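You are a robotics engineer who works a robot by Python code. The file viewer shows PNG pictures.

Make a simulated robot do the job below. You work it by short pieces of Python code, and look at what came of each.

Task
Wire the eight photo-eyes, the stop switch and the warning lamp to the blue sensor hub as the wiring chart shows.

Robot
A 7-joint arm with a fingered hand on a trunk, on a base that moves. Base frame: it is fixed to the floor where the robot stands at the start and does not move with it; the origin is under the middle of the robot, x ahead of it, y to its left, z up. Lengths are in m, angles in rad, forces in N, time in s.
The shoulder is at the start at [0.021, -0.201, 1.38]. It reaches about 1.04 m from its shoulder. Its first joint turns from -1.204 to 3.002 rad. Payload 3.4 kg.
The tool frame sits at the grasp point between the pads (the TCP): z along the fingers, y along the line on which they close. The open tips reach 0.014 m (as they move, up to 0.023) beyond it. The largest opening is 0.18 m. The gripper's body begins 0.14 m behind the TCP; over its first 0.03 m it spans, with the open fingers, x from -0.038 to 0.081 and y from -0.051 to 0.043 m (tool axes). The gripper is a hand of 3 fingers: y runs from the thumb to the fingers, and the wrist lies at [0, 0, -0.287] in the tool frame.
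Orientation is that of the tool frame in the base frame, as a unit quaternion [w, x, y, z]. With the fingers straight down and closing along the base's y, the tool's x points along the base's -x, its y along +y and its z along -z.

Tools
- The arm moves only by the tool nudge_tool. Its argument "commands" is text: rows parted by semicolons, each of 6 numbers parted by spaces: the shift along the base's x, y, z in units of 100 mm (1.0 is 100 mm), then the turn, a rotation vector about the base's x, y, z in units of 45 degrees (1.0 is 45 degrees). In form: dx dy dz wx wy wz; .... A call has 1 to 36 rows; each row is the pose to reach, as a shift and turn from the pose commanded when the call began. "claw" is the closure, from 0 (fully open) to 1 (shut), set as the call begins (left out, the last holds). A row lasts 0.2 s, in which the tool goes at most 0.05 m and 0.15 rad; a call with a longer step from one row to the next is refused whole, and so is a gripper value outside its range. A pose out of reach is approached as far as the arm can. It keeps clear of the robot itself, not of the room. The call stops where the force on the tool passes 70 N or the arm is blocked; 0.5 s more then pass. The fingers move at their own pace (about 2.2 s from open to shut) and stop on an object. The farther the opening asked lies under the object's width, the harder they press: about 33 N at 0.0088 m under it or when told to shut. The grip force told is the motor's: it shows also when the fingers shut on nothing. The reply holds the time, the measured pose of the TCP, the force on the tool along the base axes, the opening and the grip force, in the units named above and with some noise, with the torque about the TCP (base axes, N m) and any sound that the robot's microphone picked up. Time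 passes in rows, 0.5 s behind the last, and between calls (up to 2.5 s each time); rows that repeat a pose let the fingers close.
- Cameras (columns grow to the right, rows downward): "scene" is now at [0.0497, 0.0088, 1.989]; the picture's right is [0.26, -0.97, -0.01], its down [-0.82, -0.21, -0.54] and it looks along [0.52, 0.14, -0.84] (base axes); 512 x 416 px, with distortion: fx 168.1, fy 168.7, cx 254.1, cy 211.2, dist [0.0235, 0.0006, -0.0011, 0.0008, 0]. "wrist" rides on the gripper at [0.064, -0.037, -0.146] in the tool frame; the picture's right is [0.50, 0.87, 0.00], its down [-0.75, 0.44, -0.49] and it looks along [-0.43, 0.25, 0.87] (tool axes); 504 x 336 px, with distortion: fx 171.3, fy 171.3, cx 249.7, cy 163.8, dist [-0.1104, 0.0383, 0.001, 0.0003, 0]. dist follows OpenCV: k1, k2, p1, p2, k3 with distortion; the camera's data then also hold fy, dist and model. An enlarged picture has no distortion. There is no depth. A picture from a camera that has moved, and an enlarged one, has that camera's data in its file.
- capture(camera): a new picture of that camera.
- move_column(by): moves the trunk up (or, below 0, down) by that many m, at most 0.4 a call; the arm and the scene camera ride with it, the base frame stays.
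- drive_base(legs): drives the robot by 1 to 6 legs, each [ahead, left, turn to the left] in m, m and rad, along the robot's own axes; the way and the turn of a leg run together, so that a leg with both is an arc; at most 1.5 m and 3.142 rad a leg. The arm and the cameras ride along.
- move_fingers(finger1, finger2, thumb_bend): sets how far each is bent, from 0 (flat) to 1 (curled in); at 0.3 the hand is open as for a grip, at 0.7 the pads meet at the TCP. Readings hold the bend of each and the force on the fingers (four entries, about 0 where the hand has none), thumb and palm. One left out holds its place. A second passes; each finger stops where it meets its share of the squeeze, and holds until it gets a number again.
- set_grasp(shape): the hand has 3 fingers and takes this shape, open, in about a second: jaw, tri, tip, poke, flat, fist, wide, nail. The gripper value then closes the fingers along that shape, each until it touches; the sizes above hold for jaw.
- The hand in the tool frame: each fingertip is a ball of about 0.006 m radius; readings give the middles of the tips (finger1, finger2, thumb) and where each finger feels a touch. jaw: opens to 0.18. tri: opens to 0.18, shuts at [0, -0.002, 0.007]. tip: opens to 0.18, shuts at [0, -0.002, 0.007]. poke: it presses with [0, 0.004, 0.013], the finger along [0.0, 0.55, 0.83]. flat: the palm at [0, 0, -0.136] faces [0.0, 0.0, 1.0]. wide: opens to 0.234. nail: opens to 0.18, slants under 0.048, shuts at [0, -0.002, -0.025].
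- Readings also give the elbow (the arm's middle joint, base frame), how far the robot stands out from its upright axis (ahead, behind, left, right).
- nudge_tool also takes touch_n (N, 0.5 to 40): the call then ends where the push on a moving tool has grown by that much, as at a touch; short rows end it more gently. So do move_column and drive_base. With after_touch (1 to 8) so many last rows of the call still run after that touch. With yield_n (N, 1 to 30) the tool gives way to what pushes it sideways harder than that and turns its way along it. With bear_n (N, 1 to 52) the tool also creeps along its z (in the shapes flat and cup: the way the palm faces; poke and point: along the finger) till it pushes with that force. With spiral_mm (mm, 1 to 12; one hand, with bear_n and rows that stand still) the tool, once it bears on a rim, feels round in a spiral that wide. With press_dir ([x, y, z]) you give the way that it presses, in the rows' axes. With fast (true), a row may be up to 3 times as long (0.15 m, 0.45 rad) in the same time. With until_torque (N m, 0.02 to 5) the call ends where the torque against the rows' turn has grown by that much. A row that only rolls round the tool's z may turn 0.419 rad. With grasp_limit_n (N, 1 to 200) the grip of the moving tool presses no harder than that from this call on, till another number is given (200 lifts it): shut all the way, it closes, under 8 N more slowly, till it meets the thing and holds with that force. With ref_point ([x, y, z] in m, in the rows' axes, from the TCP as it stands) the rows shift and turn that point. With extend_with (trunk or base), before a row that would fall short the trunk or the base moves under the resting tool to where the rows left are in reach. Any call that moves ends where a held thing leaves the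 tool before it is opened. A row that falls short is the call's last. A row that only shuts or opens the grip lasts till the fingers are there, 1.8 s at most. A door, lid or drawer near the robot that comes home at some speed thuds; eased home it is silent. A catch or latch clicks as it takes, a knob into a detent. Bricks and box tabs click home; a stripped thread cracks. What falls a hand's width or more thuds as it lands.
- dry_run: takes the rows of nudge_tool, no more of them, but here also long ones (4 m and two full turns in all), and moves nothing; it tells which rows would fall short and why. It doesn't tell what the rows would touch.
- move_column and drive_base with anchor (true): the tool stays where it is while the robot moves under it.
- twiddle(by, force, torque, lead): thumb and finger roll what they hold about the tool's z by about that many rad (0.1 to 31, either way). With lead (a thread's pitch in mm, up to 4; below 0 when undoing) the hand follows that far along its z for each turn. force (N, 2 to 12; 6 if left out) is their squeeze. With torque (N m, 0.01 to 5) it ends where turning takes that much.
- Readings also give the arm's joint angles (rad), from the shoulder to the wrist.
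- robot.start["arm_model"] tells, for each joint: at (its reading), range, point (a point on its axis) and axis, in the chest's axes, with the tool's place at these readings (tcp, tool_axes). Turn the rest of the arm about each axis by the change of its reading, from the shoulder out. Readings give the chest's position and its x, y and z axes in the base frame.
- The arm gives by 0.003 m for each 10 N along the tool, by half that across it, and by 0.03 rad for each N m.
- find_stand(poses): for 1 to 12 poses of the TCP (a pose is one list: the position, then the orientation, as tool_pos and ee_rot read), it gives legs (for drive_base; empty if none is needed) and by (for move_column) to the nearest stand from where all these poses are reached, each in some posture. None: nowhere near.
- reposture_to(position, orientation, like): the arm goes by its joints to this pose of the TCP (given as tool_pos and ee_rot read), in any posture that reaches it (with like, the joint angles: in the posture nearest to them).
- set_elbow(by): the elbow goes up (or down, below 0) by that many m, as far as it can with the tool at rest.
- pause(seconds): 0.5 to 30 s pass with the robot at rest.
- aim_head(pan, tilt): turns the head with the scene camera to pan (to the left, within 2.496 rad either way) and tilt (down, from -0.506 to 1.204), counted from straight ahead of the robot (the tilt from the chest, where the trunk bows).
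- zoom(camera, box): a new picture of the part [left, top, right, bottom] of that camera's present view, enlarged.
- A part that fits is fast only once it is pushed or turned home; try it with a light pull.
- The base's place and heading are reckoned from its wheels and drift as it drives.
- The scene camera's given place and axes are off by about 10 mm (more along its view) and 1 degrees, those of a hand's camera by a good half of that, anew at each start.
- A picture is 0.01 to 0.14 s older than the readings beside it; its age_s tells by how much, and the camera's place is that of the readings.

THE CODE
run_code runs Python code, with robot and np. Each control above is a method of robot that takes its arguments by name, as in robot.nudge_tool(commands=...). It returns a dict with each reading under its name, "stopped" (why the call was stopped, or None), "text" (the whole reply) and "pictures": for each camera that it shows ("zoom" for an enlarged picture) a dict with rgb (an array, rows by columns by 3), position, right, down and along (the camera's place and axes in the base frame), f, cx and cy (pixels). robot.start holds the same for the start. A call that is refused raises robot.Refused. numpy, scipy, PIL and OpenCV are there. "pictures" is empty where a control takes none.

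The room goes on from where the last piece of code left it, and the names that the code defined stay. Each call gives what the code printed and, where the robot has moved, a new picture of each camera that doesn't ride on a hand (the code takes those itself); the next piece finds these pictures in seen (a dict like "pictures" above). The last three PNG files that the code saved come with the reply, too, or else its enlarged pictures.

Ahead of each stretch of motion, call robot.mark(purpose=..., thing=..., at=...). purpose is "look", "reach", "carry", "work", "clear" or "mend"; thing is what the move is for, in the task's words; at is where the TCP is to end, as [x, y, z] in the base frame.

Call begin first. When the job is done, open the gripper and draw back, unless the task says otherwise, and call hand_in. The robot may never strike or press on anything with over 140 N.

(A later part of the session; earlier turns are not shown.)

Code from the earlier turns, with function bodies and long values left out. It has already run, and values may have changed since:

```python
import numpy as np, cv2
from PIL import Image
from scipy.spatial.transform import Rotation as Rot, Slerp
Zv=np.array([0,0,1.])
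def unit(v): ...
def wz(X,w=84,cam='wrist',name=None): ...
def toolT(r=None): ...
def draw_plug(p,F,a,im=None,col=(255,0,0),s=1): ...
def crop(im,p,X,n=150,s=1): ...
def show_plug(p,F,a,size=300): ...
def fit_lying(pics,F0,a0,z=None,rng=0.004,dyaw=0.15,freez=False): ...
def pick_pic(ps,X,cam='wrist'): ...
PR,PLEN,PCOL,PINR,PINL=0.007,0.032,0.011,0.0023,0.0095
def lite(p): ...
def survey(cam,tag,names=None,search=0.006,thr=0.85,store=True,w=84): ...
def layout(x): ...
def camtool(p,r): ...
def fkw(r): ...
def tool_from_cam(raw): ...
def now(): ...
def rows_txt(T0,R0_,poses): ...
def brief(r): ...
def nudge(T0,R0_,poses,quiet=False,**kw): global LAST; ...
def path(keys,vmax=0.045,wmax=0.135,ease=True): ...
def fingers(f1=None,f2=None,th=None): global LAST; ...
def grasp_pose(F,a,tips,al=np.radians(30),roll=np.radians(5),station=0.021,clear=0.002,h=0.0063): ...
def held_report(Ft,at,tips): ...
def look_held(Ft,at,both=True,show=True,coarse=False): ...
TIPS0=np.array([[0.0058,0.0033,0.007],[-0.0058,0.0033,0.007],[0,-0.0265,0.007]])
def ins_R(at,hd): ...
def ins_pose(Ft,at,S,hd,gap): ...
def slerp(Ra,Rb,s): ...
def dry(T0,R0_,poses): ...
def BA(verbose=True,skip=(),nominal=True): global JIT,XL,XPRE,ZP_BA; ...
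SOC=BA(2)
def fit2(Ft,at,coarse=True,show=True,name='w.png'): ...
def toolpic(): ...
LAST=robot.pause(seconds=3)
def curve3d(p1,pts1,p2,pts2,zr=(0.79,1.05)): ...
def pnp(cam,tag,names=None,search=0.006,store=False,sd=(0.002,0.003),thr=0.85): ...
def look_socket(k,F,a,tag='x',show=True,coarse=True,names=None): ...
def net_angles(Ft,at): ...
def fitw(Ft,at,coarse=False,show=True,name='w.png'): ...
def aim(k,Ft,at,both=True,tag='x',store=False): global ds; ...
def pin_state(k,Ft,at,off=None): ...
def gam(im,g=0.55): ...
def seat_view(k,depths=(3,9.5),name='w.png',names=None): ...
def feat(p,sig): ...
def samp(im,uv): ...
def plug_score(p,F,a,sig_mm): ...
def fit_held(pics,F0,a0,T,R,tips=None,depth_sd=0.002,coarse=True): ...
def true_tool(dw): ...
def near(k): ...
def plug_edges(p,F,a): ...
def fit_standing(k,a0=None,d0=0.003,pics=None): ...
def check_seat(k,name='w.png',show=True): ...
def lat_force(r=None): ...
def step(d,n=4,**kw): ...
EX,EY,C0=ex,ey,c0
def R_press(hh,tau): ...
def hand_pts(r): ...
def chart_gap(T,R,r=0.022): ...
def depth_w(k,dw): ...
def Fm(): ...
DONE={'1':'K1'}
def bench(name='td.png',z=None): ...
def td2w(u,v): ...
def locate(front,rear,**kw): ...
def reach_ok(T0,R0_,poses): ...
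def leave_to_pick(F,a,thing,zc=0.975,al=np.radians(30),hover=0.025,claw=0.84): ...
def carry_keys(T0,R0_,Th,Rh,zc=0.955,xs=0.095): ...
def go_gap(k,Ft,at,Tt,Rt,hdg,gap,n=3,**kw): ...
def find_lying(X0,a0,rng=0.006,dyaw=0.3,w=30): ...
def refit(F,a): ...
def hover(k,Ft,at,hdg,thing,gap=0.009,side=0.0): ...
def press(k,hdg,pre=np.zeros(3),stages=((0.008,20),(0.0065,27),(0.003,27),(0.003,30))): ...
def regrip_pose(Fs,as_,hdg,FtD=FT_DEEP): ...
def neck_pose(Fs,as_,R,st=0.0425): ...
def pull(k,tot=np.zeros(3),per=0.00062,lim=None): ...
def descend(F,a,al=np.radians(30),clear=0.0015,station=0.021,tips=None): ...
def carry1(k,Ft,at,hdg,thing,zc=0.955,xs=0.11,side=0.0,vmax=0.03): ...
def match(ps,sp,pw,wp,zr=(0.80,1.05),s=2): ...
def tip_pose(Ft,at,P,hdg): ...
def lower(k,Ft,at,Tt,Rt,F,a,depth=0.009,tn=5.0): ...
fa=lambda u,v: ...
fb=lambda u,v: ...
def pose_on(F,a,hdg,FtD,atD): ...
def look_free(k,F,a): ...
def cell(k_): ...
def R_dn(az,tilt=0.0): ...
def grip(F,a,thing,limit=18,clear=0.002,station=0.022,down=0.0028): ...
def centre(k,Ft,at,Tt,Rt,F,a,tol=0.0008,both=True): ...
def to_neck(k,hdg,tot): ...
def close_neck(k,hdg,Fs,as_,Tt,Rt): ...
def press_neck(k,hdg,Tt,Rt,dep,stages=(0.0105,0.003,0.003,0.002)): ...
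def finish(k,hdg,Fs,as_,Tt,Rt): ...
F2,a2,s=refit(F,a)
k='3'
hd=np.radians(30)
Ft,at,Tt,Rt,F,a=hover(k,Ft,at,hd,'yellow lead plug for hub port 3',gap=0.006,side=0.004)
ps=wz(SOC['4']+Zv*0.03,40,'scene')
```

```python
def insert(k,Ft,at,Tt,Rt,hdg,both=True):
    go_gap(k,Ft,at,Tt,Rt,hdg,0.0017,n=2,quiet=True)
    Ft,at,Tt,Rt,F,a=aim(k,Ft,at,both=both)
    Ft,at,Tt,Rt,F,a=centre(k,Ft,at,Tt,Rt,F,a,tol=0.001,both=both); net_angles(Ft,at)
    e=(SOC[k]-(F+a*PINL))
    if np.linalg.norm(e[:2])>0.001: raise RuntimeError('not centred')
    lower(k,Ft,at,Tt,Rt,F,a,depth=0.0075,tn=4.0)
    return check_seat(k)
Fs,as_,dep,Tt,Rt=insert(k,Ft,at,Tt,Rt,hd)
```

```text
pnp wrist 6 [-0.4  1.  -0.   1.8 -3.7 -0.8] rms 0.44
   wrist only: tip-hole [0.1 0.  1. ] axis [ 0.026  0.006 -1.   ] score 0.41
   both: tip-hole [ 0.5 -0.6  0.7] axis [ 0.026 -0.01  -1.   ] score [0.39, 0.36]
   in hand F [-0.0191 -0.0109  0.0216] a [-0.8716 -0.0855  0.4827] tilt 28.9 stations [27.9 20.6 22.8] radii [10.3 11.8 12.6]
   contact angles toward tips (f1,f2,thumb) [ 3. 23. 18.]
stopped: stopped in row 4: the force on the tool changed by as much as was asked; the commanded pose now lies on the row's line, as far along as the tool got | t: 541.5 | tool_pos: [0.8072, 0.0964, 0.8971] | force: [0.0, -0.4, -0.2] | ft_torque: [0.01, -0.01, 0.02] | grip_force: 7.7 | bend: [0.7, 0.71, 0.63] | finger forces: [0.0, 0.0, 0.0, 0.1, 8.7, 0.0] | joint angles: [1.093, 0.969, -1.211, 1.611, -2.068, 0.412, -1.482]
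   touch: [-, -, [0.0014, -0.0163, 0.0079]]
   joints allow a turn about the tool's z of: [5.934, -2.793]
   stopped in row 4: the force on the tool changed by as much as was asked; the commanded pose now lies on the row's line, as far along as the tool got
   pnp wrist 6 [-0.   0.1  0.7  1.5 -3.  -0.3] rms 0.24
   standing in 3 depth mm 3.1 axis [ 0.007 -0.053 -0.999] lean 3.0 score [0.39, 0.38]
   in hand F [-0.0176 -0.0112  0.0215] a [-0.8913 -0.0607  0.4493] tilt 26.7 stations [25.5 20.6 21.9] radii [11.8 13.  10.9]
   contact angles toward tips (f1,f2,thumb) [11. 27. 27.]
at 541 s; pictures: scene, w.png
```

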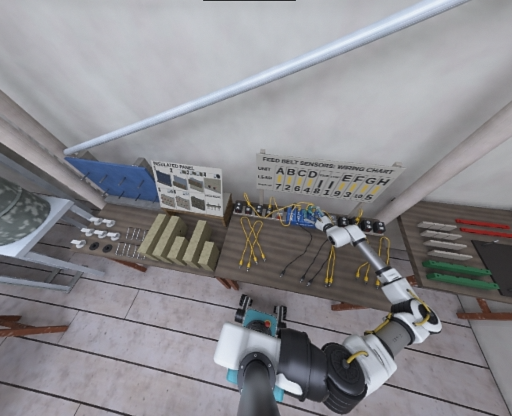

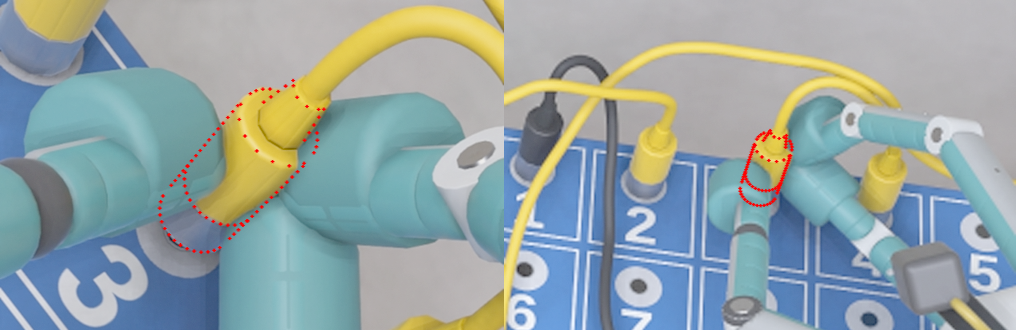

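```python
robot.mark(purpose='reach',thing='shoulder of the plug in socket 3',at=(now()[0]+Zv*0.02).tolist())
fingers(0.70,0.70,0.61)
Fs,as_,dep,Tt,Rt=check_seat(k)
```

```text
t: 542.4 | tool_pos: [0.8075, 0.0968, 0.8971] | force: [-0.3, 0.0, -0.2] | mean force: [-0.42, -0.33, 0.09] | ft_torque: [-0.05, -0.01, 0.01] | grip_force: 0.1 | bend: [0.7, 0.7, 0.61] | finger forces: [0.0, 0.0, 0.0, 0.0, 0.0, 0.1] | joint angles: [1.093, 0.969, -1.211, 1.611, -2.07, 0.41, -1.48]
   tips [[0.0061, 0.0024, 0.008], [-0.0059, 0.0033, 0.0076], [0.0003, -0.0264, 0.007]] gap 0.0148
   pnp wrist 5 [-0.1  0.   0.6  1.4 -2.8 -0.3] rms 0.26
   standing in 3 depth mm 1.4 axis [-0.104 -0.155 -0.982] lean 10.7 score [0.61, 0.52]
   in hand F [-0.0158 -0.0111  0.0215] a [-0.9497 -0.0345  0.3114] tilt 18.1 stations [25.4 14.2 19.3] radii [14.  17.2 18.2]
   contact angles toward tips (f1,f2,thumb) [29. 37. 43.]
at 544 s; pictures: scene, w.png
```

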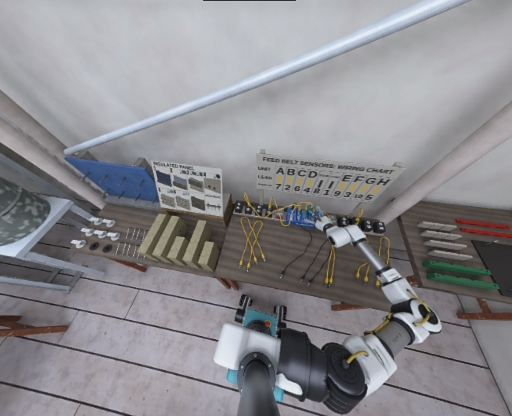

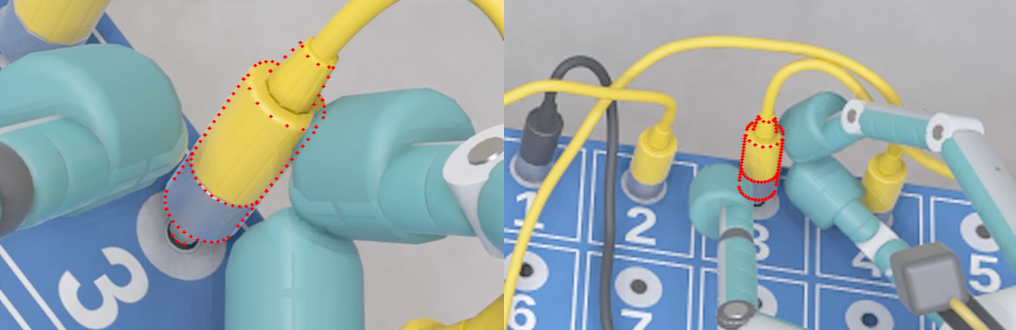

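```python
def barrel_pose(Fs,as_,hdg,tl=26,zc=0.0077,st=0.022,y=-0.0117):
    atD=np.array([-np.cos(np.radians(tl)),0,np.sin(np.radians(tl))]); FtD=np.array([0,y,zc])+atD*st
    return pose_on(Fs,as_,hdg,FtD,atD)
Tg,Rg=barrel_pose(Fs,as_,hd,tl=23); print((Tg-Tt)*1000,Rot.from_matrix(Rg@Rt.T).as_rotvec())
C=np.array([0,-0.0117,0.0077]); c0=Tt+Rt@C; c1=Tg+Rg@C; dy=Rt[:,1]*((c1-c0)@Rt[:,1])
poses=[]
for s in (0.33,0.67,1):
    R1=slerp(Rt,Rg,s); poses.append((c0+dy*min(1,2*s)+(c1-c0-dy)*s-R1@C,R1))
robot.mark(purpose='mend',thing='plug leaning in hub port 3',at=Tg.tolist())
nudge(Tt,Rt,poses)
Fs,as_,dep,Tt,Rt=check_seat(k)
```

```text
[7.3955 3.7487 1.6341] [-0.0202  0.0811 -0.0642]
t: 544.9 | tool_pos: [0.8167, 0.1002, 0.9005] | force: [-0.4, -0.5, -0.2] | ft_torque: [0.01, 0.0, -0.03] | grip_force: 0.0 | bend: [0.7, 0.7, 0.61] | finger forces: [0.1, 0.0, 0.0, 0.1, 0.1, 0.1] | joint angles: [1.121, 0.923, -1.178, 1.616, -2.152, 0.569, -1.347]
   joints allow a turn about the tool's z of: [5.76, -2.967]
   pnp wrist 5 [-1.4  1.2  1.1  0.4 -3.6 -0. ] rms 0.35
   standing in 3 depth mm 1.3 axis [-0.144 -0.147 -0.979] lean 11.9 score [0.64, 0.52]
   in hand F [-0.0203 -0.0114  0.0166] a [-0.9352 -0.0257  0.3533] tilt 20.7 stations [26.9 17.  22.3] radii [13.5 14.7 15.7]
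   contact angles toward tips (f1,f2,thumb) [-3. 11. 13.]
at 545 s; pictures: scene, w.png
```

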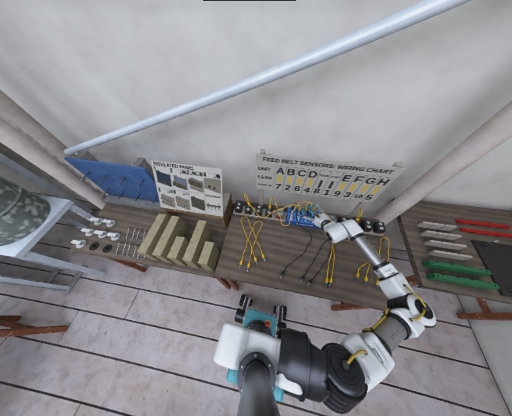

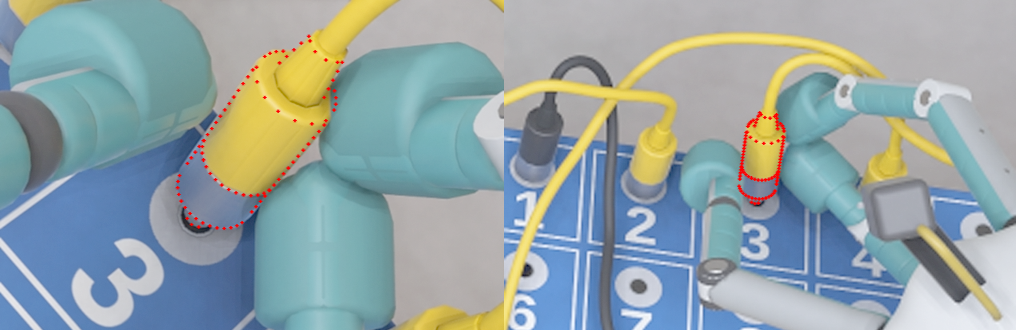

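```python
hv=np.array([np.cos(hd),np.sin(hd),0]); d=hv*0.0008
nudge(Tt,Rt,[(Tt+d,Rt)]*5,claw=1.0,grasp_limit_n=14)
Fs,as_,dep,Tt,Rt=check_seat(k)
```

```text
t: 546.0 | tool_pos: [0.8167, 0.101, 0.8993] | force: [0.0, 0.0, 0.6] | mean force: [-0.07, -0.56, 0.76] | ft_torque: [0.01, -0.03, 0.01] | grip_force: 14.5 | bend: [0.71, 0.71, 0.62] | finger forces: [0.1, 0.0, 0.1, 0.1, 10.4, 0.1] | joint angles: [1.126, 0.92, -1.182, 1.609, -2.14, 0.576, -1.356]
   touch: [-, -, [0.0006, -0.0185, 0.007]]
   joints allow a turn about the tool's z of: [5.76, -2.967]
   pnp wrist 6 [ 0.  -0.3 -1.   1.9 -2.4 -0.2] rms 0.38
   standing in 3 depth mm 1.6 axis [-0.157 -0.174 -0.972] lean 13.6 score [0.48, 0.39]
   in hand F [-0.0204 -0.0113  0.0161] a [-0.9409 -0.0053  0.3388] tilt 19.8 stations [25.6 18.9 22.6] radii [11.8 12.   9.5]
   contact angles toward tips (f1,f2,thumb) [-3.  9. 12.]
at 546 s; pictures: scene, w.png
```

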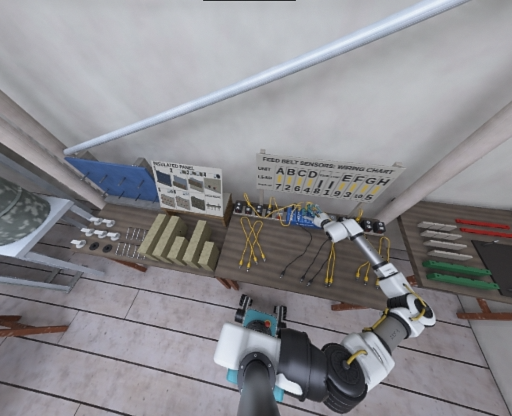

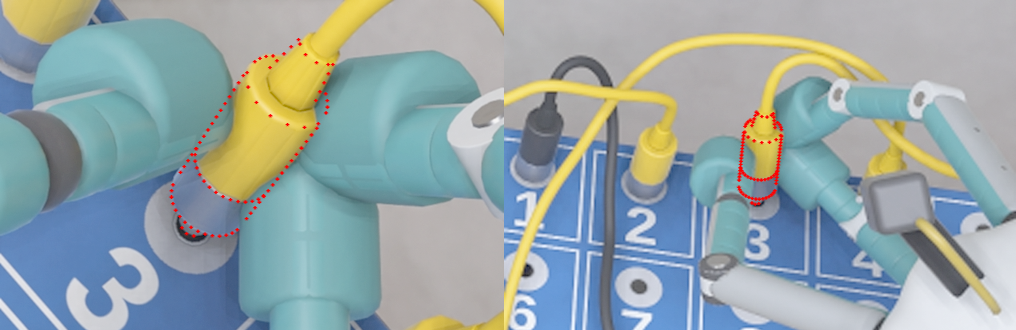

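```python
Ft,at=Rt.T@(Fs-Tt),Rt.T@as_; tipT=Ft+at*PINL; P=SOC[k]-Zv*0.0012
Rh=ins_R(at,hd); poses=[]
for s in (0.33,0.67,1):
    R1=slerp(Rt,Rh,s); poses.append(((Tt+Rt@tipT)*(1-s)+P*s-R1@tipT,R1))
if reach_ok(Tt,Rt,poses):
    robot.mark(purpose='work',thing='plug into socket 3',at=poses[-1][0].tolist())
    nudge(Tt,Rt,poses)
    Ft,at,Tt,Rt,F,a=aim(k,Ft,at); net_angles(Ft,at)
```

```text
t: 547.1 | tool_pos: [0.8119, 0.0931, 0.8997] | force: [-1.1, 0.5, 0.7] | ft_torque: [-0.03, 0.01, -0.02] | grip_force: 14.0 | bend: [0.71, 0.71, 0.62] | finger forces: [0.0, 0.1, 0.0, 0.0, 12.7, 0.0] | joint angles: [0.96, 0.97, -1.122, 1.604, -2.166, 0.237, -1.344]
   touch: [-, -, [0.0001, -0.0171, 0.0079]]
   joints allow a turn about the tool's z of: [5.934, -2.618]
   pnp wrist 5 [ 1.   0.5  0.4  1.2 -4.1 -1.9] rms 0.31
   wrist only: tip-hole [-0.1 -0.  -1. ] axis [-0.028  0.03  -0.999] score 0.47
   both: tip-hole [-0.5 -0.2 -0.7] axis [-0.049  0.024 -0.999] score [0.46, 0.39]
   in hand F [-0.0203 -0.0116  0.0162] a [-0.9504 -0.0512  0.3069] tilt 17.9 stations [26.5 18.5 21.7] radii [12.  12.7 10.8]
   contact angles toward tips (f1,f2,thumb) [ 1. 13. 16.]
at 547 s; pictures: scene, w.png
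```

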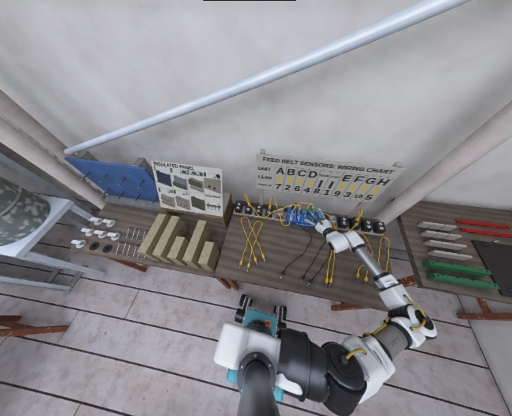

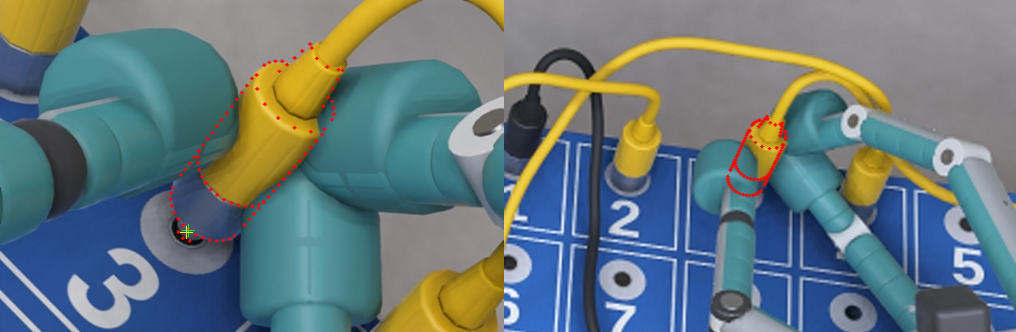

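```python
T0,R0_=now(); d=-Zv*0.0085+np.array([-0.0015,0.0005,0])
nudge(T0,R0_,[(T0+d*s,R0_) for s in (0.25,0.5,0.75,1)],claw=1.0,grasp_limit_n=18)
Fs,as_,dep,Tt,Rt=check_seat(k)
```

```text
t: 548.4 | tool_pos: [0.8094, 0.0952, 0.8947] | force: [-1.5, -1.7, 5.8] | ft_torque: [0.05, -0.01, 0.01] | grip_force: 18.0 | bend: [0.71, 0.71, 0.62] | finger forces: [0.1, 0.1, 0.1, 0.1, 16.5, 0.1] | joint angles: [0.944, 0.965, -1.114, 1.599, -2.176, 0.223, -1.342]
   touch: [-, -, [-0.0005, -0.0172, 0.0063]]
   joints allow a turn about the tool's z of: [5.934, -2.618]
   pnp wrist 6 [-1.5  0.3  0.3  1.3 -2.6  0.1] rms 0.75
   standing in 3 depth mm 4.1 axis [-0.006  0.012 -1.   ] lean 0.8 score [0.45, 0.39]
   in hand F [-0.0197 -0.0105  0.0162] a [-0.9439 -0.0182  0.3297] tilt 19.2 stations [26.  19.2 22.3] radii [10.8 10.8 10.9]
   contact angles toward tips (f1,f2,thumb) [-1. 13. 14.]
at 548 s; pictures: scene, w.png
```

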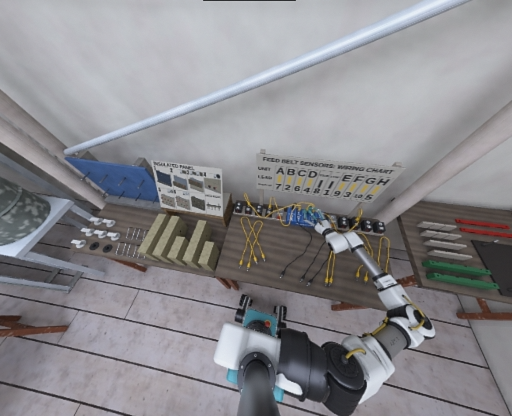

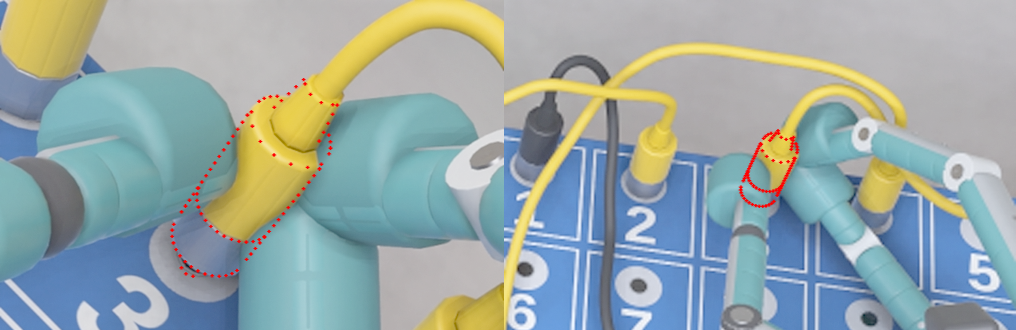

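```python
T0,R0_=now(); d=-Zv*0.0035+np.array([-0.0009,-0.0007,0])
nudge(T0,R0_,[(T0+d*s,R0_) for s in (0.5,1)])
Fs,as_,dep,Tt,Rt=to_neck(k,hd,np.array([-0.0015,-0.0003,0]))
```

```text
t: 549.3 | tool_pos: [0.8091, 0.0955, 0.8944] | force: [-0.2, 0.0, 8.3] | ft_torque: [0.08, -0.01, 0.01] | grip_force: 18.2 | bend: [0.7, 0.71, 0.62] | finger forces: [0.0, 0.0, 0.0, 0.0, 16.5, 0.0] | joint angles: [0.939, 0.965, -1.112, 1.597, -2.178, 0.216, -1.344]
   touch: [-, -, [0.0003, -0.0173, 0.0063]]
   joints allow a turn about the tool's z of: [5.934, -2.443]
t: 551.2 | tool_pos: [0.8091, 0.0949, 0.8929] | force: [-1.3, 0.8, 1.9] | mean force: [-0.25, 0.33, 1.69] | ft_torque: [-0.1, 0.04, -0.05] | grip_force: 1.4 | bend: [0.7, 0.69, 0.61] | finger forces: [0.6, 2.1, 0.0, 0.1, 0.3, 0.0] | joint angles: [0.944, 0.963, -1.11, 1.602, -2.18, 0.236, -1.342]
   touch: [[0.0047, 0.0002, 0.0072], [-0.0363, 0.0173, -0.0167], -]
   tips [[0.0062, 0.0045, 0.0071], [-0.0063, 0.0046, 0.0088], [0.0, -0.0231, 0.0051]] gap 0.012
   pnp wrist 6 [-1.3  0.2 -0.2  0.9 -3.9 -0.9] rms 0.92
   standing in 3 depth mm 4.9 axis [-0.013  0.015 -1.   ] lean 1.2 score [0.57, 0.44]
   in hand F [-0.0193 -0.0105  0.0162] a [-0.9427 -0.0272  0.3325] tilt 19.4 stations [27.5 15.2 21.6] radii [14.2 14.9 13.8]
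   contact angles toward tips (f1,f2,thumb) [-0. 13. 14.]
   pnp wrist 5 [-0.8  0.6  0.3  0.2 -3.3  0.2] rms 0.25
   standing in 3 depth mm 5.0 axis [-0.063 -0.    -0.998] lean 3.6 score [0.61, 0.43]
   in hand F [-0.0401 -0.008   0.0218] a [-0.9586 -0.0378  0.2822] tilt 16.4 stations [48.6 38.5 41.9] radii [ 9.6 10.1 19.3]
   contact angles toward tips (f1,f2,thumb) [ 5. 21. 13.]
   neck offset (tool mm) [ 1.6 -0.6  2.3]
at 553 s; pictures: scene, w.png
```

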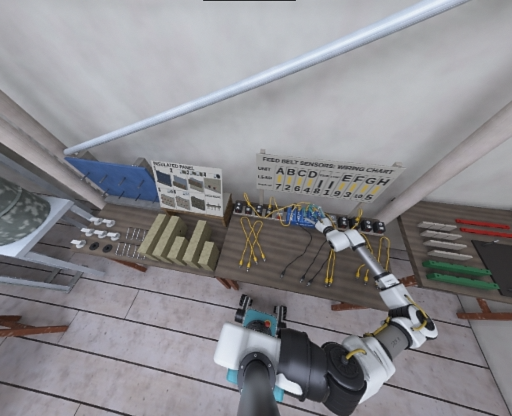

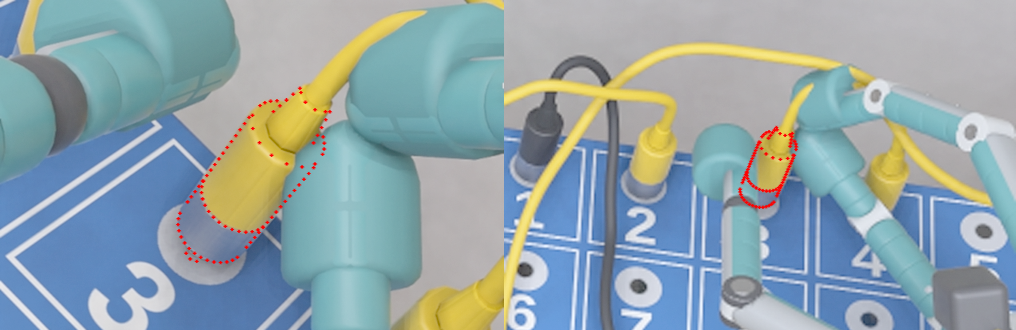

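```python
def finish(k,hdg,Fs,as_,Tt,Rt):
    d0=PINL-(SOC[k]-Fs)@as_
    Fs,as_,dep,Tt,Rt=close_neck(k,hdg,Fs,as_,Tt,Rt)
    if LAST['finger forces'][4]<1.5: raise RuntimeError('neck not held')
    snap=press_neck(k,hdg,Tt,Rt,dep,stages=(0.0135+max(0,0.0053-d0),0.003,0.003,0.002))
    if snap: return pull(k,per=0.00088)
    check_seat(k); raise RuntimeError('no snap')
finish(k,hd,Fs,as_,Tt,Rt)
out=bench('td.png')
```

```text
t: 554.9 | tool_pos: [0.8125, 0.1004, 0.9144] | force: [-0.1, 0.4, 0.7] | mean force: [-0.11, -0.53, 0.83] | ft_torque: [0.01, -0.03, 0.0] | grip_force: 7.2 | bend: [0.7, 0.71, 0.66] | finger forces: [0.1, 0.1, 0.1, 0.1, 3.8, 0.0] | joint angles: [0.965, 0.965, -1.087, 1.63, -2.182, 0.286, -1.326]
   touch: [-, -, [0.0006, -0.0104, 0.0089]]
   joints allow a turn about the tool's z of: [5.76, -2.618]
   tips [[0.0052, 0.0005, 0.0089], [-0.0025, 0.0004, 0.0088], [0.0003, -0.0138, 0.0066]]
   pnp wrist 5 [ 0.   0.2  1.1  0.9 -4.5 -0.7] rms 0.26
   standing in 3 depth mm 3.4 axis [-0.011 -0.043 -0.999] lean 2.5 score [0.49, 0.24]
   in hand F [-0.0399 -0.0075  0.0191] a [-0.9517  0.0253  0.3061] tilt 17.8 stations [45.8 38.5 42.2] radii [10.   9.   5.2]
   contact angles toward tips (f1,f2,thumb) [-16.  -2.  -1.]
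   upright shift [-2.6 -0.  -0. ]
t: 556.8 | tool_pos: [0.809, 0.1007, 0.909] | force: [-1.7, -0.5, 10.2] | ft_torque: [0.14, -0.08, 0.01] | grip_force: 4.7 | bend: [0.69, 0.72, 0.66] | finger forces: [0.0, 0.0, 0.0, 0.1, 7.2, 0.1] | joint angles: [0.942, 0.962, -1.082, 1.623, -2.192, 0.258, -1.328]
   touch: [-, -, [-0.0009, -0.011, 0.0103]]
   joints allow a turn about the tool's z of: [5.76, -2.618]
t: 557.5 | tool_pos: [0.8085, 0.1014, 0.9095] | force: [-1.0, -0.4, 14.0] | ft_torque: [0.19, -0.03, -0.01] | grip_force: 5.1 | bend: [0.69, 0.72, 0.66] | finger forces: [0.1, 0.0, 0.1, 0.0, 10.2, 0.0] | joint angles: [0.939, 0.962, -1.08, 1.621, -2.196, 0.251, -1.326]
   touch: [-, -, [-0.0023, -0.012, 0.0114]]
   joints allow a turn about the tool's z of: [5.76, -2.618]
t: 558.0 | tool_pos: [0.808, 0.1018, 0.9092] | force: [-0.9, 0.4, 17.4] | ft_torque: [0.22, -0.05, -0.04] | grip_force: 5.0 | bend: [0.69, 0.72, 0.66] | finger forces: [0.1, 0.0, 0.0, 0.1, 13.3, 0.1] | joint angles: [0.934, 0.96, -1.077, 1.62, -2.197, 0.244, -1.326]
   touch: [-, -, [-0.0019, -0.0123, 0.0108]]
   joints allow a turn about the tool's z of: [5.76, -2.618]
t: 558.5 | tool_pos: [0.8081, 0.1016, 0.9081] | force: [0.4, 0.2, 19.0] | ft_torque: [0.3, -0.1, -0.01] | grip_force: 4.8 | bend: [0.69, 0.72, 0.66] | finger forces: [0.0, 0.1, 0.1, 0.0, 16.1, 0.0] | joint angles: [0.932, 0.96, -1.079, 1.618, -2.196, 0.237, -1.328]
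   touch: [-, -, [-0.0022, -0.0132, 0.0119]]
   joints allow a turn about the tool's z of: [5.934, -2.618]
   pnp wrist 6 [ 0.4 -0.3  0.5  2.  -1.5 -0.5] rms 0.49
   standing in 3 depth mm 4.9 axis [ 0.023 -0.128 -0.992] lean 7.5 score [0.4, 0.17]
   in hand F [-0.0345 -0.0046  0.0191] a [-0.9563  0.1205  0.2665] tilt 15.5 stations [44.3 38.9 37.6] radii [9.6 9.3 5.2]
   contact angles toward tips (f1,f2,thumb) [ 2. 15. 14.]
Traceback (most recent call last):
  File "code206", line 8, in <module>
    finish(k,hd,Fs,as_,Tt,Rt)
    ~~~~~~^^^^^^^^^^^^^^^^^^^
  File "code206", line 7, in finish
    check_seat(k); raise RuntimeError('no snap')
                   ^^^^^^^^^^^^^^^^^^^^^^^^^^^^^
RuntimeError: no snap
at 559 s; pictures: scene, w.png
```

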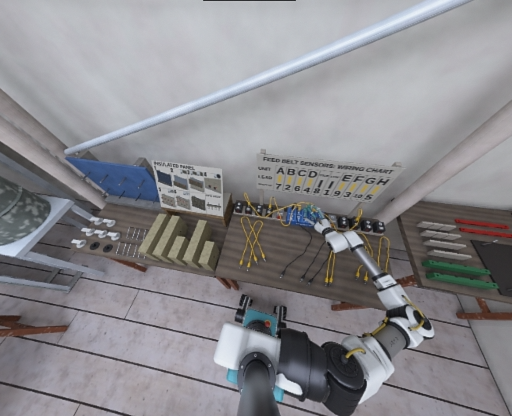

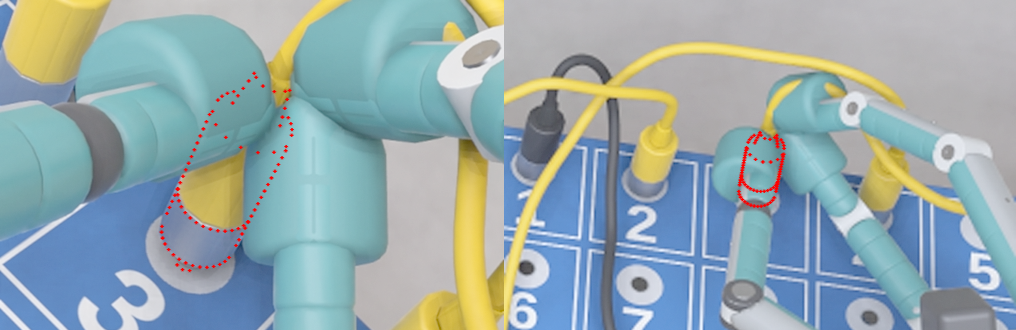

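```python
T0,R0_=now(); d=Zv*0.0105+np.array([0.0012,-0.004,0])
robot.mark(purpose='mend',thing='plug wedged in hub port 3',at=(T0+d*0.4).tolist())
nudge(T0,R0_,[(T0+d*[0.1,0.1,0.6],R0_),(T0+d*[0.6,0.6,1],R0_),(T0+d,R0_)]); print(LAST['fingertips'])
dw=pnp('wrist','x',names=near(k)); Fs,as_,dep,sc_,q=depth_w(k,dw); print(dep,sc_,as_)
Fs,as_,dep,Tt,Rt=check_seat(k)
```

```text
t: 559.5 | tool_pos: [0.8088, 0.0962, 0.9099] | force: [-0.1, 0.8, 7.7] | ft_torque: [0.13, 0.01, 0.03] | grip_force: 5.1 | bend: [0.69, 0.72, 0.66] | finger forces: [0.1, 0.0, 0.0, 0.1, 7.7, 0.0] | joint angles: [0.955, 0.972, -1.1, 1.62, -2.166, 0.25, -1.342]
   touch: [-, -, [-0.0019, -0.0128, 0.0117]]
   joints allow a turn about the tool's z of: [5.76, -2.618]
[[0.008, -0.0014, 0.01], [0.0014, -0.0009, 0.0066], [0.0, -0.014, 0.0065]]
   pnp wrist 5 [ 0.6  1.1 -0.1  1.6 -2.6  0.7] rms 0.15
5.788096152431162 0.43353863408102405 [-0.0711 -0.0766 -0.9945]
   pnp wrist 5 [ 0.6  1.1 -0.1  1.6 -2.6  0.7] rms 0.15
   standing in 3 depth mm 6.0 axis [-0.1   -0.049 -0.994] lean 6.4 score [0.42, 0.17]
   in hand F [-0.0359 -0.0082  0.022 ] a [-0.9757 -0.0112  0.2191] tilt 12.7 stations [45.5 39.9 38.4] radii [6.7 9.7 9.5]
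   contact angles toward tips (f1,f2,thumb) [27. 35. 29.]
at 559 s; pictures: scene, w.png
```

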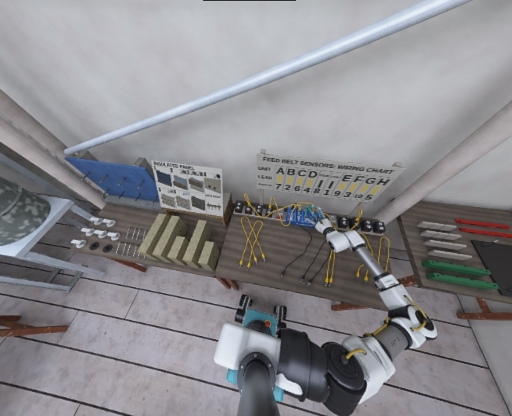

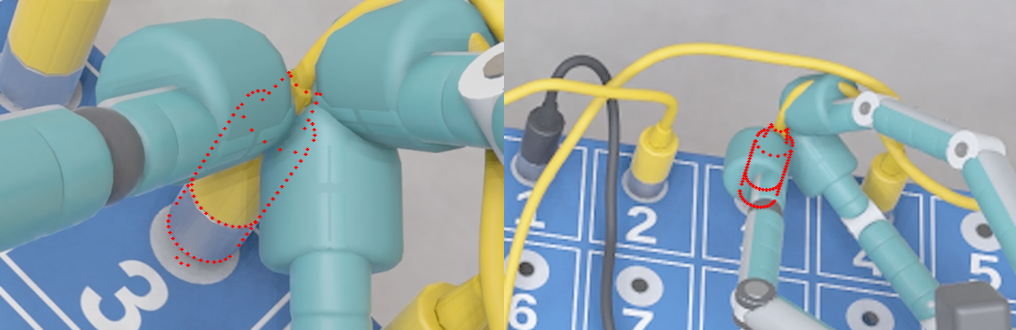

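```python
T0,R0_=now(); d=Zv*0.0065
nudge(T0,R0_,[(T0+d,R0_)],quiet=True)
fingers(0.70,0.70,0.62)
Fs,as_,dep,Tt,Rt=check_seat(k)
Rn=ins_R(unit([-0.875,0,0.484]),hd); Tn=neck_pose(Fs,as_,Rn); print((Tn-Tt)*1000,Rot.from_matrix(Rn@Rt.T).as_rotvec())
```

```text
t: 561.2 | tool_pos: [0.8086, 0.0952, 0.9116] | force: [0.2, -0.1, -0.2] | mean force: [-0.49, 0.02, 0.09] | ft_torque: [-0.02, -0.02, 0.04] | grip_force: 0.1 | bend: [0.7, 0.7, 0.62] | finger forces: [0.0, 0.0, 0.0, 0.1, 0.1, 0.1] | joint angles: [0.958, 0.977, -1.094, 1.63, -2.169, 0.269, -1.339]
   tips [[0.0058, 0.0034, 0.0087], [-0.0062, 0.0032, 0.0069], [0.0001, -0.0238, 0.0071]] gap 0.0126
   pnp wrist 5 [-1.2  0.8  0.2  1.  -3.7  0.3] rms 0.18
   standing in 3 depth mm 5.9 axis [-0.085 -0.002 -0.996] lean 4.9 score [0.61, 0.39]
   in hand F [-0.0362 -0.0101  0.0234] a [-0.9634 -0.0481  0.2636] tilt 15.3 stations [45.  33.9 38.6] radii [11.8 14.2 16.8]
   contact angles toward tips (f1,f2,thumb) [23. 33. 29.]
[4.9506 5.4629 4.8619] [-0.0757  0.1447 -0.0011]
at 561 s; pictures: scene, w.png
```

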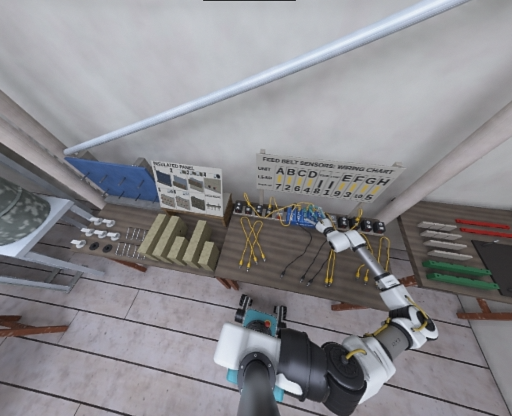

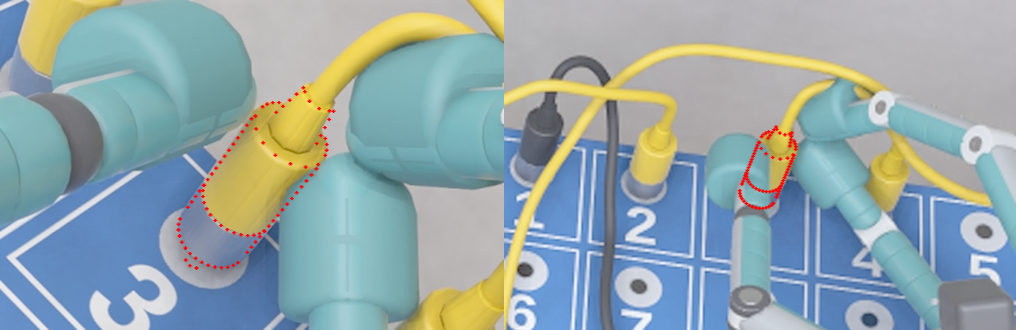

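```python
hv=np.array([np.cos(hd),np.sin(hd),0]); Tn=Tn+hv*0.0006; d=Tn-Tt
nudge(Tt,Rt,[(Tt+d*[0.3,0.2,0.9],slerp(Rt,Rn,0.5)),(Tn,Rn)])
Fs,as_,dep,Tt,Rt=check_seat(k); print((Rt.T@(neck_pose(Fs,as_,Rt)-Tt)*1000).round(1))
```

```text
t: 562.1 | tool_pos: [0.8141, 0.1009, 0.9147] | force: [-0.8, -0.8, -0.4] | ft_torque: [0.03, -0.01, -0.02] | grip_force: 0.1 | bend: [0.7, 0.7, 0.62] | finger forces: [0.1, 0.0, 0.0, 0.0, 0.1, 0.0] | joint angles: [1.121, 0.953, -1.199, 1.606, -2.039, 0.463, -1.375]
   joints allow a turn about the tool's z of: [5.76, -2.967]
   pnp wrist 6 [-0.8  0.  -0.3 -0.2 -2.4 -0.7] rms 0.47
   standing in 3 depth mm 5.4 axis [-0.076 -0.033 -0.997] lean 4.8 score [0.6, 0.39]
   in hand F [-0.0396 -0.0072  0.0242] a [-0.9142 -0.0085  0.4051] tilt 23.9 stations [48.1 37.6 43. ] radii [11.2 10.4 16.9]
   contact angles toward tips (f1,f2,thumb) [-19.   3.   0.]
[ 0.3 -1.1 -0.5]
at 562 s; pictures: scene, w.png
```

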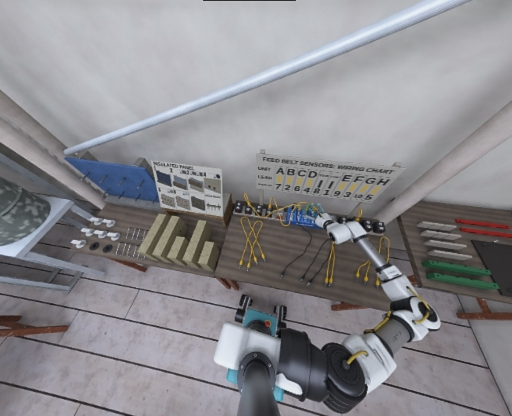

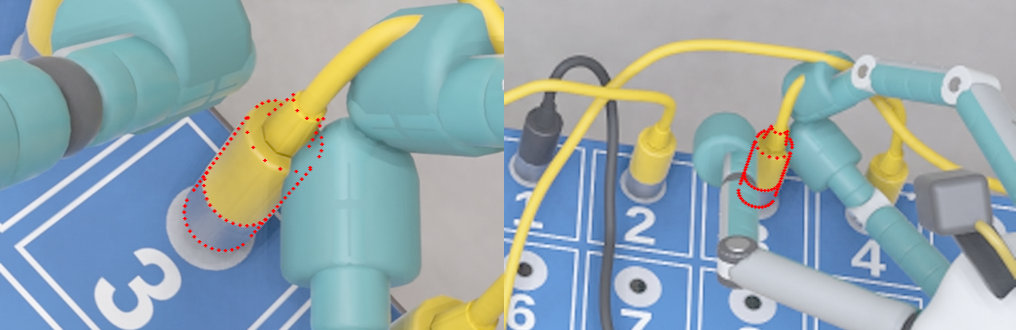

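```python
nudge(Tt,Rt,[(Tt,Rt)]*5,claw=1.0,grasp_limit_n=10); print(LAST['fingertips'])
Fs,as_,dep,Tt,Rt=check_seat(k)
snap=press_neck(k,hd,Tt,Rt,dep,stages=(0.009,)); print(LAST['fingertips'])
dw=pnp('wrist','x',names=near(k)); Fs,as_,dep,sc_,q=depth_w(k,dw); print(dep,sc_,as_)
Image.fromarray(draw_plug(q,Fs,as_,gam(q['rgb']))).save('s.png')
```

```text
t: 563.7 | tool_pos: [0.8141, 0.1014, 0.915] | force: [-0.3, 0.8, 1.3] | mean force: [-0.33, -0.51, 0.07] | ft_torque: [0.02, -0.02, -0.01] | grip_force: 6.9 | bend: [0.71, 0.71, 0.66] | finger forces: [0.0, 0.0, 0.1, 0.1, 4.4, 0.0] | joint angles: [1.121, 0.951, -1.197, 1.604, -2.039, 0.464, -1.377]
   touch: [-, -, [-0.0006, -0.0103, 0.008]]
   joints allow a turn about the tool's z of: [5.76, -2.967]
[[0.0039, -0.0004, 0.0094], [-0.0041, 0.0012, 0.0078], [0.0007, -0.0138, 0.0071]]
   pnp wrist 6 [-0.8  0.  -0.4 -0.5 -2.7 -0.7] rms 0.49
   standing in 3 depth mm 5.2 axis [-0.055 -0.041 -0.998] lean 3.9 score [0.5, 0.24]
   in hand F [-0.0398 -0.0069  0.0238] a [-0.9082  0.0091  0.4185] tilt 24.7 stations [45.6 39.  43.8] radii [8.7 8.5 6.7]
   contact angles toward tips (f1,f2,thumb) [-24.  -3.  -4.]
   upright shift [-4.5 -1.3 -0. ]
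t: 565.0 | tool_pos: [0.8112, 0.1011, 0.9135] | force: [0.0, -0.3, 9.6] | ft_torque: [0.04, -0.03, -0.01] | grip_force: 9.9 | bend: [0.71, 0.71, 0.66] | finger forces: [0.0, 0.0, 0.0, 0.0, 6.9, 0.0] | joint angles: [1.108, 0.958, -1.194, 1.613, -2.049, 0.449, -1.37]
   touch: [-, -, [-0.0008, -0.0094, 0.0066]]
   joints allow a turn about the tool's z of: [5.76, -2.967]
[[0.0038, -0.0009, 0.0099], [-0.0019, 0.0019, 0.0079], [0.0007, -0.0138, 0.0071]]
   pnp wrist 5 [ 0.2 -0.6  0.9  2.2 -3.2 -1.5] rms 0.36
6.758144116221521 0.4921996410986073 [-0.0174 -0.0319 -0.9993]
at 565 s; pictures: scene, w.png, s.png
```

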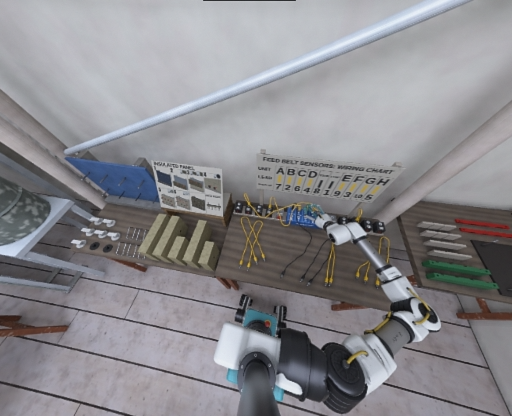

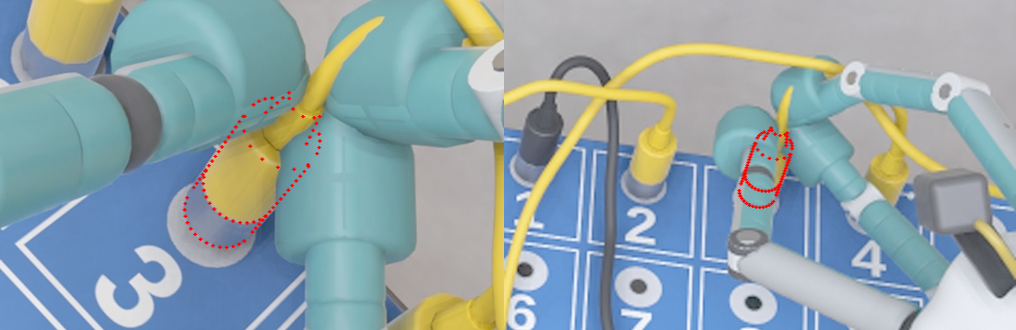

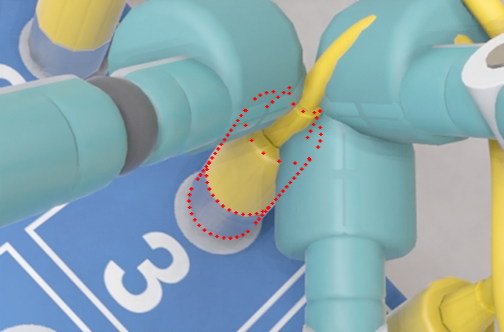

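```python
def press_more(k,stages=(0.005,0.003),c=np.zeros(3)):
    for i,dz in enumerate(stages):
        T0,R0_=now(); d=-Zv*dz+(c if i==0 else 0)
        nudge(T0,R0_,[(T0+d*s,R0_) for s in (0.5,1)])
        if 'snap' in str(LAST.get('heard')): return True
        if LAST['stopped'] or Fm()[2]>17 or Fm()[2]<4: return False
    return False
if press_more(k,c=np.array([-0.0005,-0.0008,0])): pull(k,per=0.00088); DONE['3']='R2'
else: check_seat(k)
out=bench('td.png')
```

```text
t: 565.9 | tool_pos: [0.809, 0.1024, 0.9098] | force: [0.3, -0.2, 12.0] | ft_torque: [0.11, -0.05, -0.01] | grip_force: 9.8 | bend: [0.71, 0.71, 0.66] | finger forces: [0.0, 0.0, 0.0, 0.0, 7.6, 0.1] | joint angles: [1.103, 0.956, -1.197, 1.607, -2.047, 0.443, -1.375]
   touch: [-, -, [-0.0006, -0.0089, 0.0059]]
   joints allow a turn about the tool's z of: [5.76, -2.967]
   heard: snap
t: 567.6 | tool_pos: [0.8085, 0.1002, 0.9137] | force: [0.9, 0.9, -0.2] | ft_torque: [0.01, -0.02, 0.0] | grip_force: 7.3 | bend: [0.71, 0.71, 0.66] | finger forces: [0.1, 0.0, 0.0, 0.0, 3.4, 0.0] | joint angles: [1.114, 0.963, -1.192, 1.621, -2.046, 0.473, -1.37]
   touch: [-, -, [-0.0017, -0.0091, 0.0066]]
   joints allow a turn about the tool's z of: [5.76, -2.967]
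   pnp wrist 5 [-0.2 -0.1 -0.4  3.2 -4.  -0.8] rms 0.27
   pull [ 0.9  0.9 -0.2] depth 10.4 0.46 [ 0.0374  0.0136 -0.9992]
at 568 s; pictures: scene, w.png, td.png
```

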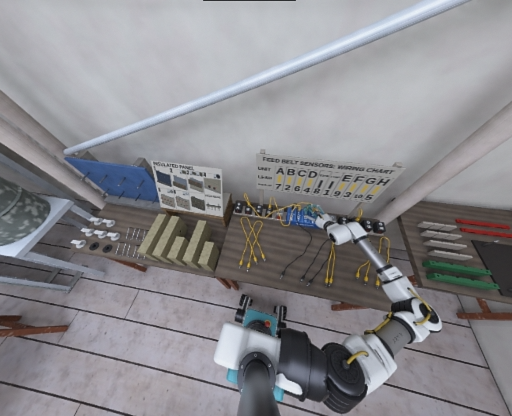

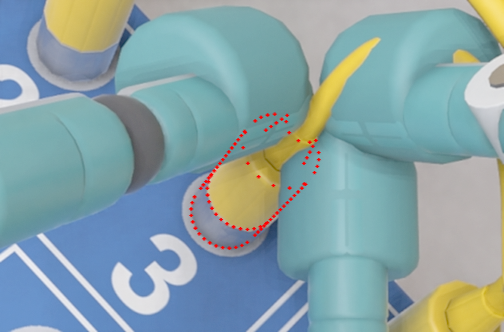

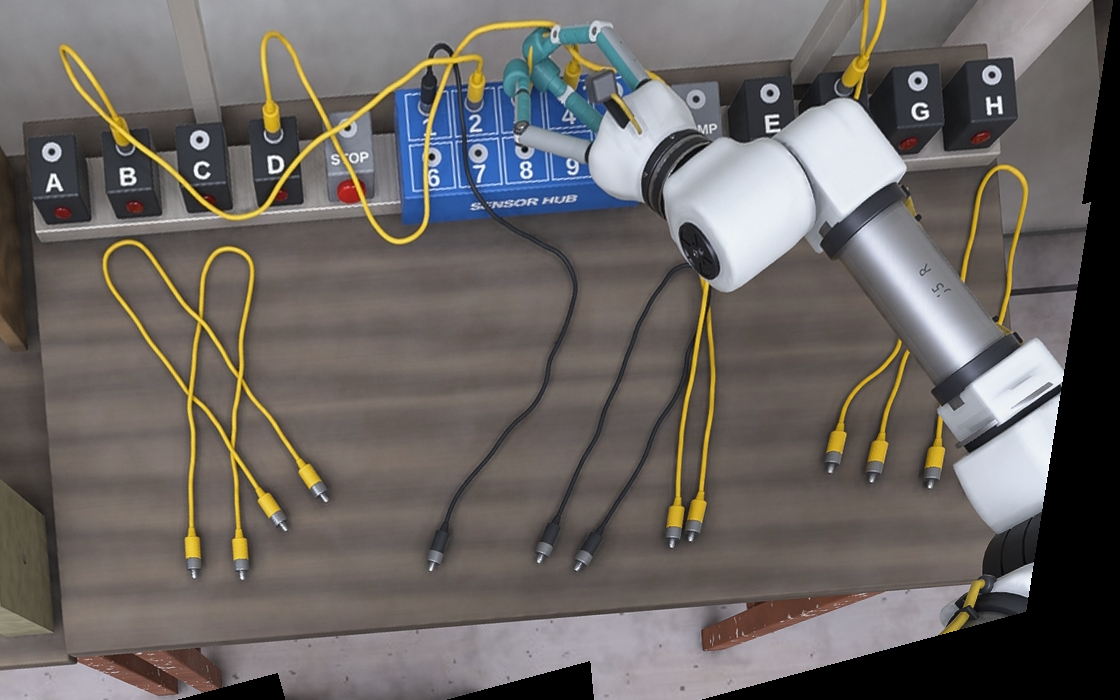

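```python
T0,R0_=now(); nudge(T0,R0_,[(T0+Zv*0.004,R0_)]*2)
dw=pnp('wrist','x',names=near(k)); Fs,as_,dep,sc_,q=depth_w(k,dw); print(Fm(),dep,sc_)
AL=np.radians(24); ROLL=np.radians(5.5); STN=0.0245
def leave_to_pick(F,a,thing,zc=0.975,hover=0.025,claw=0.84,back=0.035):
    Tg,Rg=grasp_pose(F,a,TIPS0,al=AL,roll=ROLL,clear=0.002,h=0.006,station=STN); T0,R0_=now(); Te=Tg+Zv*hover
    up=T0-R0_[:,2]*back-EX*0.006
    m1=up+(Te-up)*0.22; m1[2]=zc; m2=up+(Te-up)*0.78; m2[2]=0.915
    poses=[(T0,R0_)]+path([(T0,R0_),(up,R0_),(m1,slerp(R0_,Rg,0.15)),(m2,slerp(R0_,Rg,0.8)),(Te,Rg)],vmax=0.042)
    print('chart gap',round(min(chart_gap(*p_) for p_ in poses)*1000),'rows',len(poses))
    if not reach_ok(T0,R0_,poses): raise RuntimeError('reach')
    robot.mark(purpose='reach',thing=thing,at=Tg.tolist())
    nudge(T0,R0_,poses,claw=claw,grasp_limit_n=9)
    if LAST['stopped']: raise RuntimeError('stopped')
    return Tg,Rg
def grip(F,a,thing,limit=12,clear=0.002,down=0.002):
    robot.mark(purpose='reach',thing=thing,at=(F-a*STN+Zv*0.01).tolist())
    F,a,T1,R1=descend(F,a,al=AL,clear=clear,station=STN)
    if 'changed by as much' not in (LAST['stopped'] or ''): print('NO TOUCH')
    dn=-Zv*down
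    nudge(T1,R1,[(T1+dn*s,R1) for s in (0.6,1,1,1)],claw=1.0,grasp_limit_n=limit)
    if LAST['finger forces'][4]<4: 
        T1,R1=now(); nudge(T1,R1,[(T1,R1)]*2,claw=1.0)
    T1,R1=now(); Ft,at=R1.T@(F-T1),R1.T@a; Ft[1]=-0.0103
    Ft,at,T,R,im=fitw(Ft,at); print('   tips',LAST['fingertips'])
    if LAST['finger forces'][4]<4 or abs(LAST['fingertips'][2][1]+0.0205)>0.003: raise RuntimeError('bad grip')
    return Ft,at
if dep>8.8:
    F,a=locate((832,468),(837,437))
    Tg,Rg=leave_to_pick(F,a,'yellow lead plug for hub port 5')
    fingers(0.70,0.70,0.61)
    F2,a2,s=refit(F,a)
    out=bench('td.png')
```

```text
t: 568.6 | tool_pos: [0.8098, 0.1002, 0.9193] | force: [-0.4, 0.3, -4.8] | ft_torque: [-0.01, 0.01, -0.04] | grip_force: 10.0 | bend: [0.71, 0.71, 0.66] | finger forces: [0.1, 0.1, 0.0, 0.0, 1.2, 0.0] | joint angles: [1.121, 0.967, -1.189, 1.63, -2.046, 0.483, -1.365]
   touch: [-, -, [-0.0011, -0.0096, 0.0068]]
   joints allow a turn about the tool's z of: [5.76, -2.967]
   pnp wrist 5 [-0.1 -0.5  0.4  1.6 -2.9  0.8] rms 0.31
[-0.4  0.3 -4.8] 1.795394616759483 0.408275113462744
at 569 s; pictures: scene, 3190_zoom.png, 3191_zoom.png, 3193_zoom.png
```

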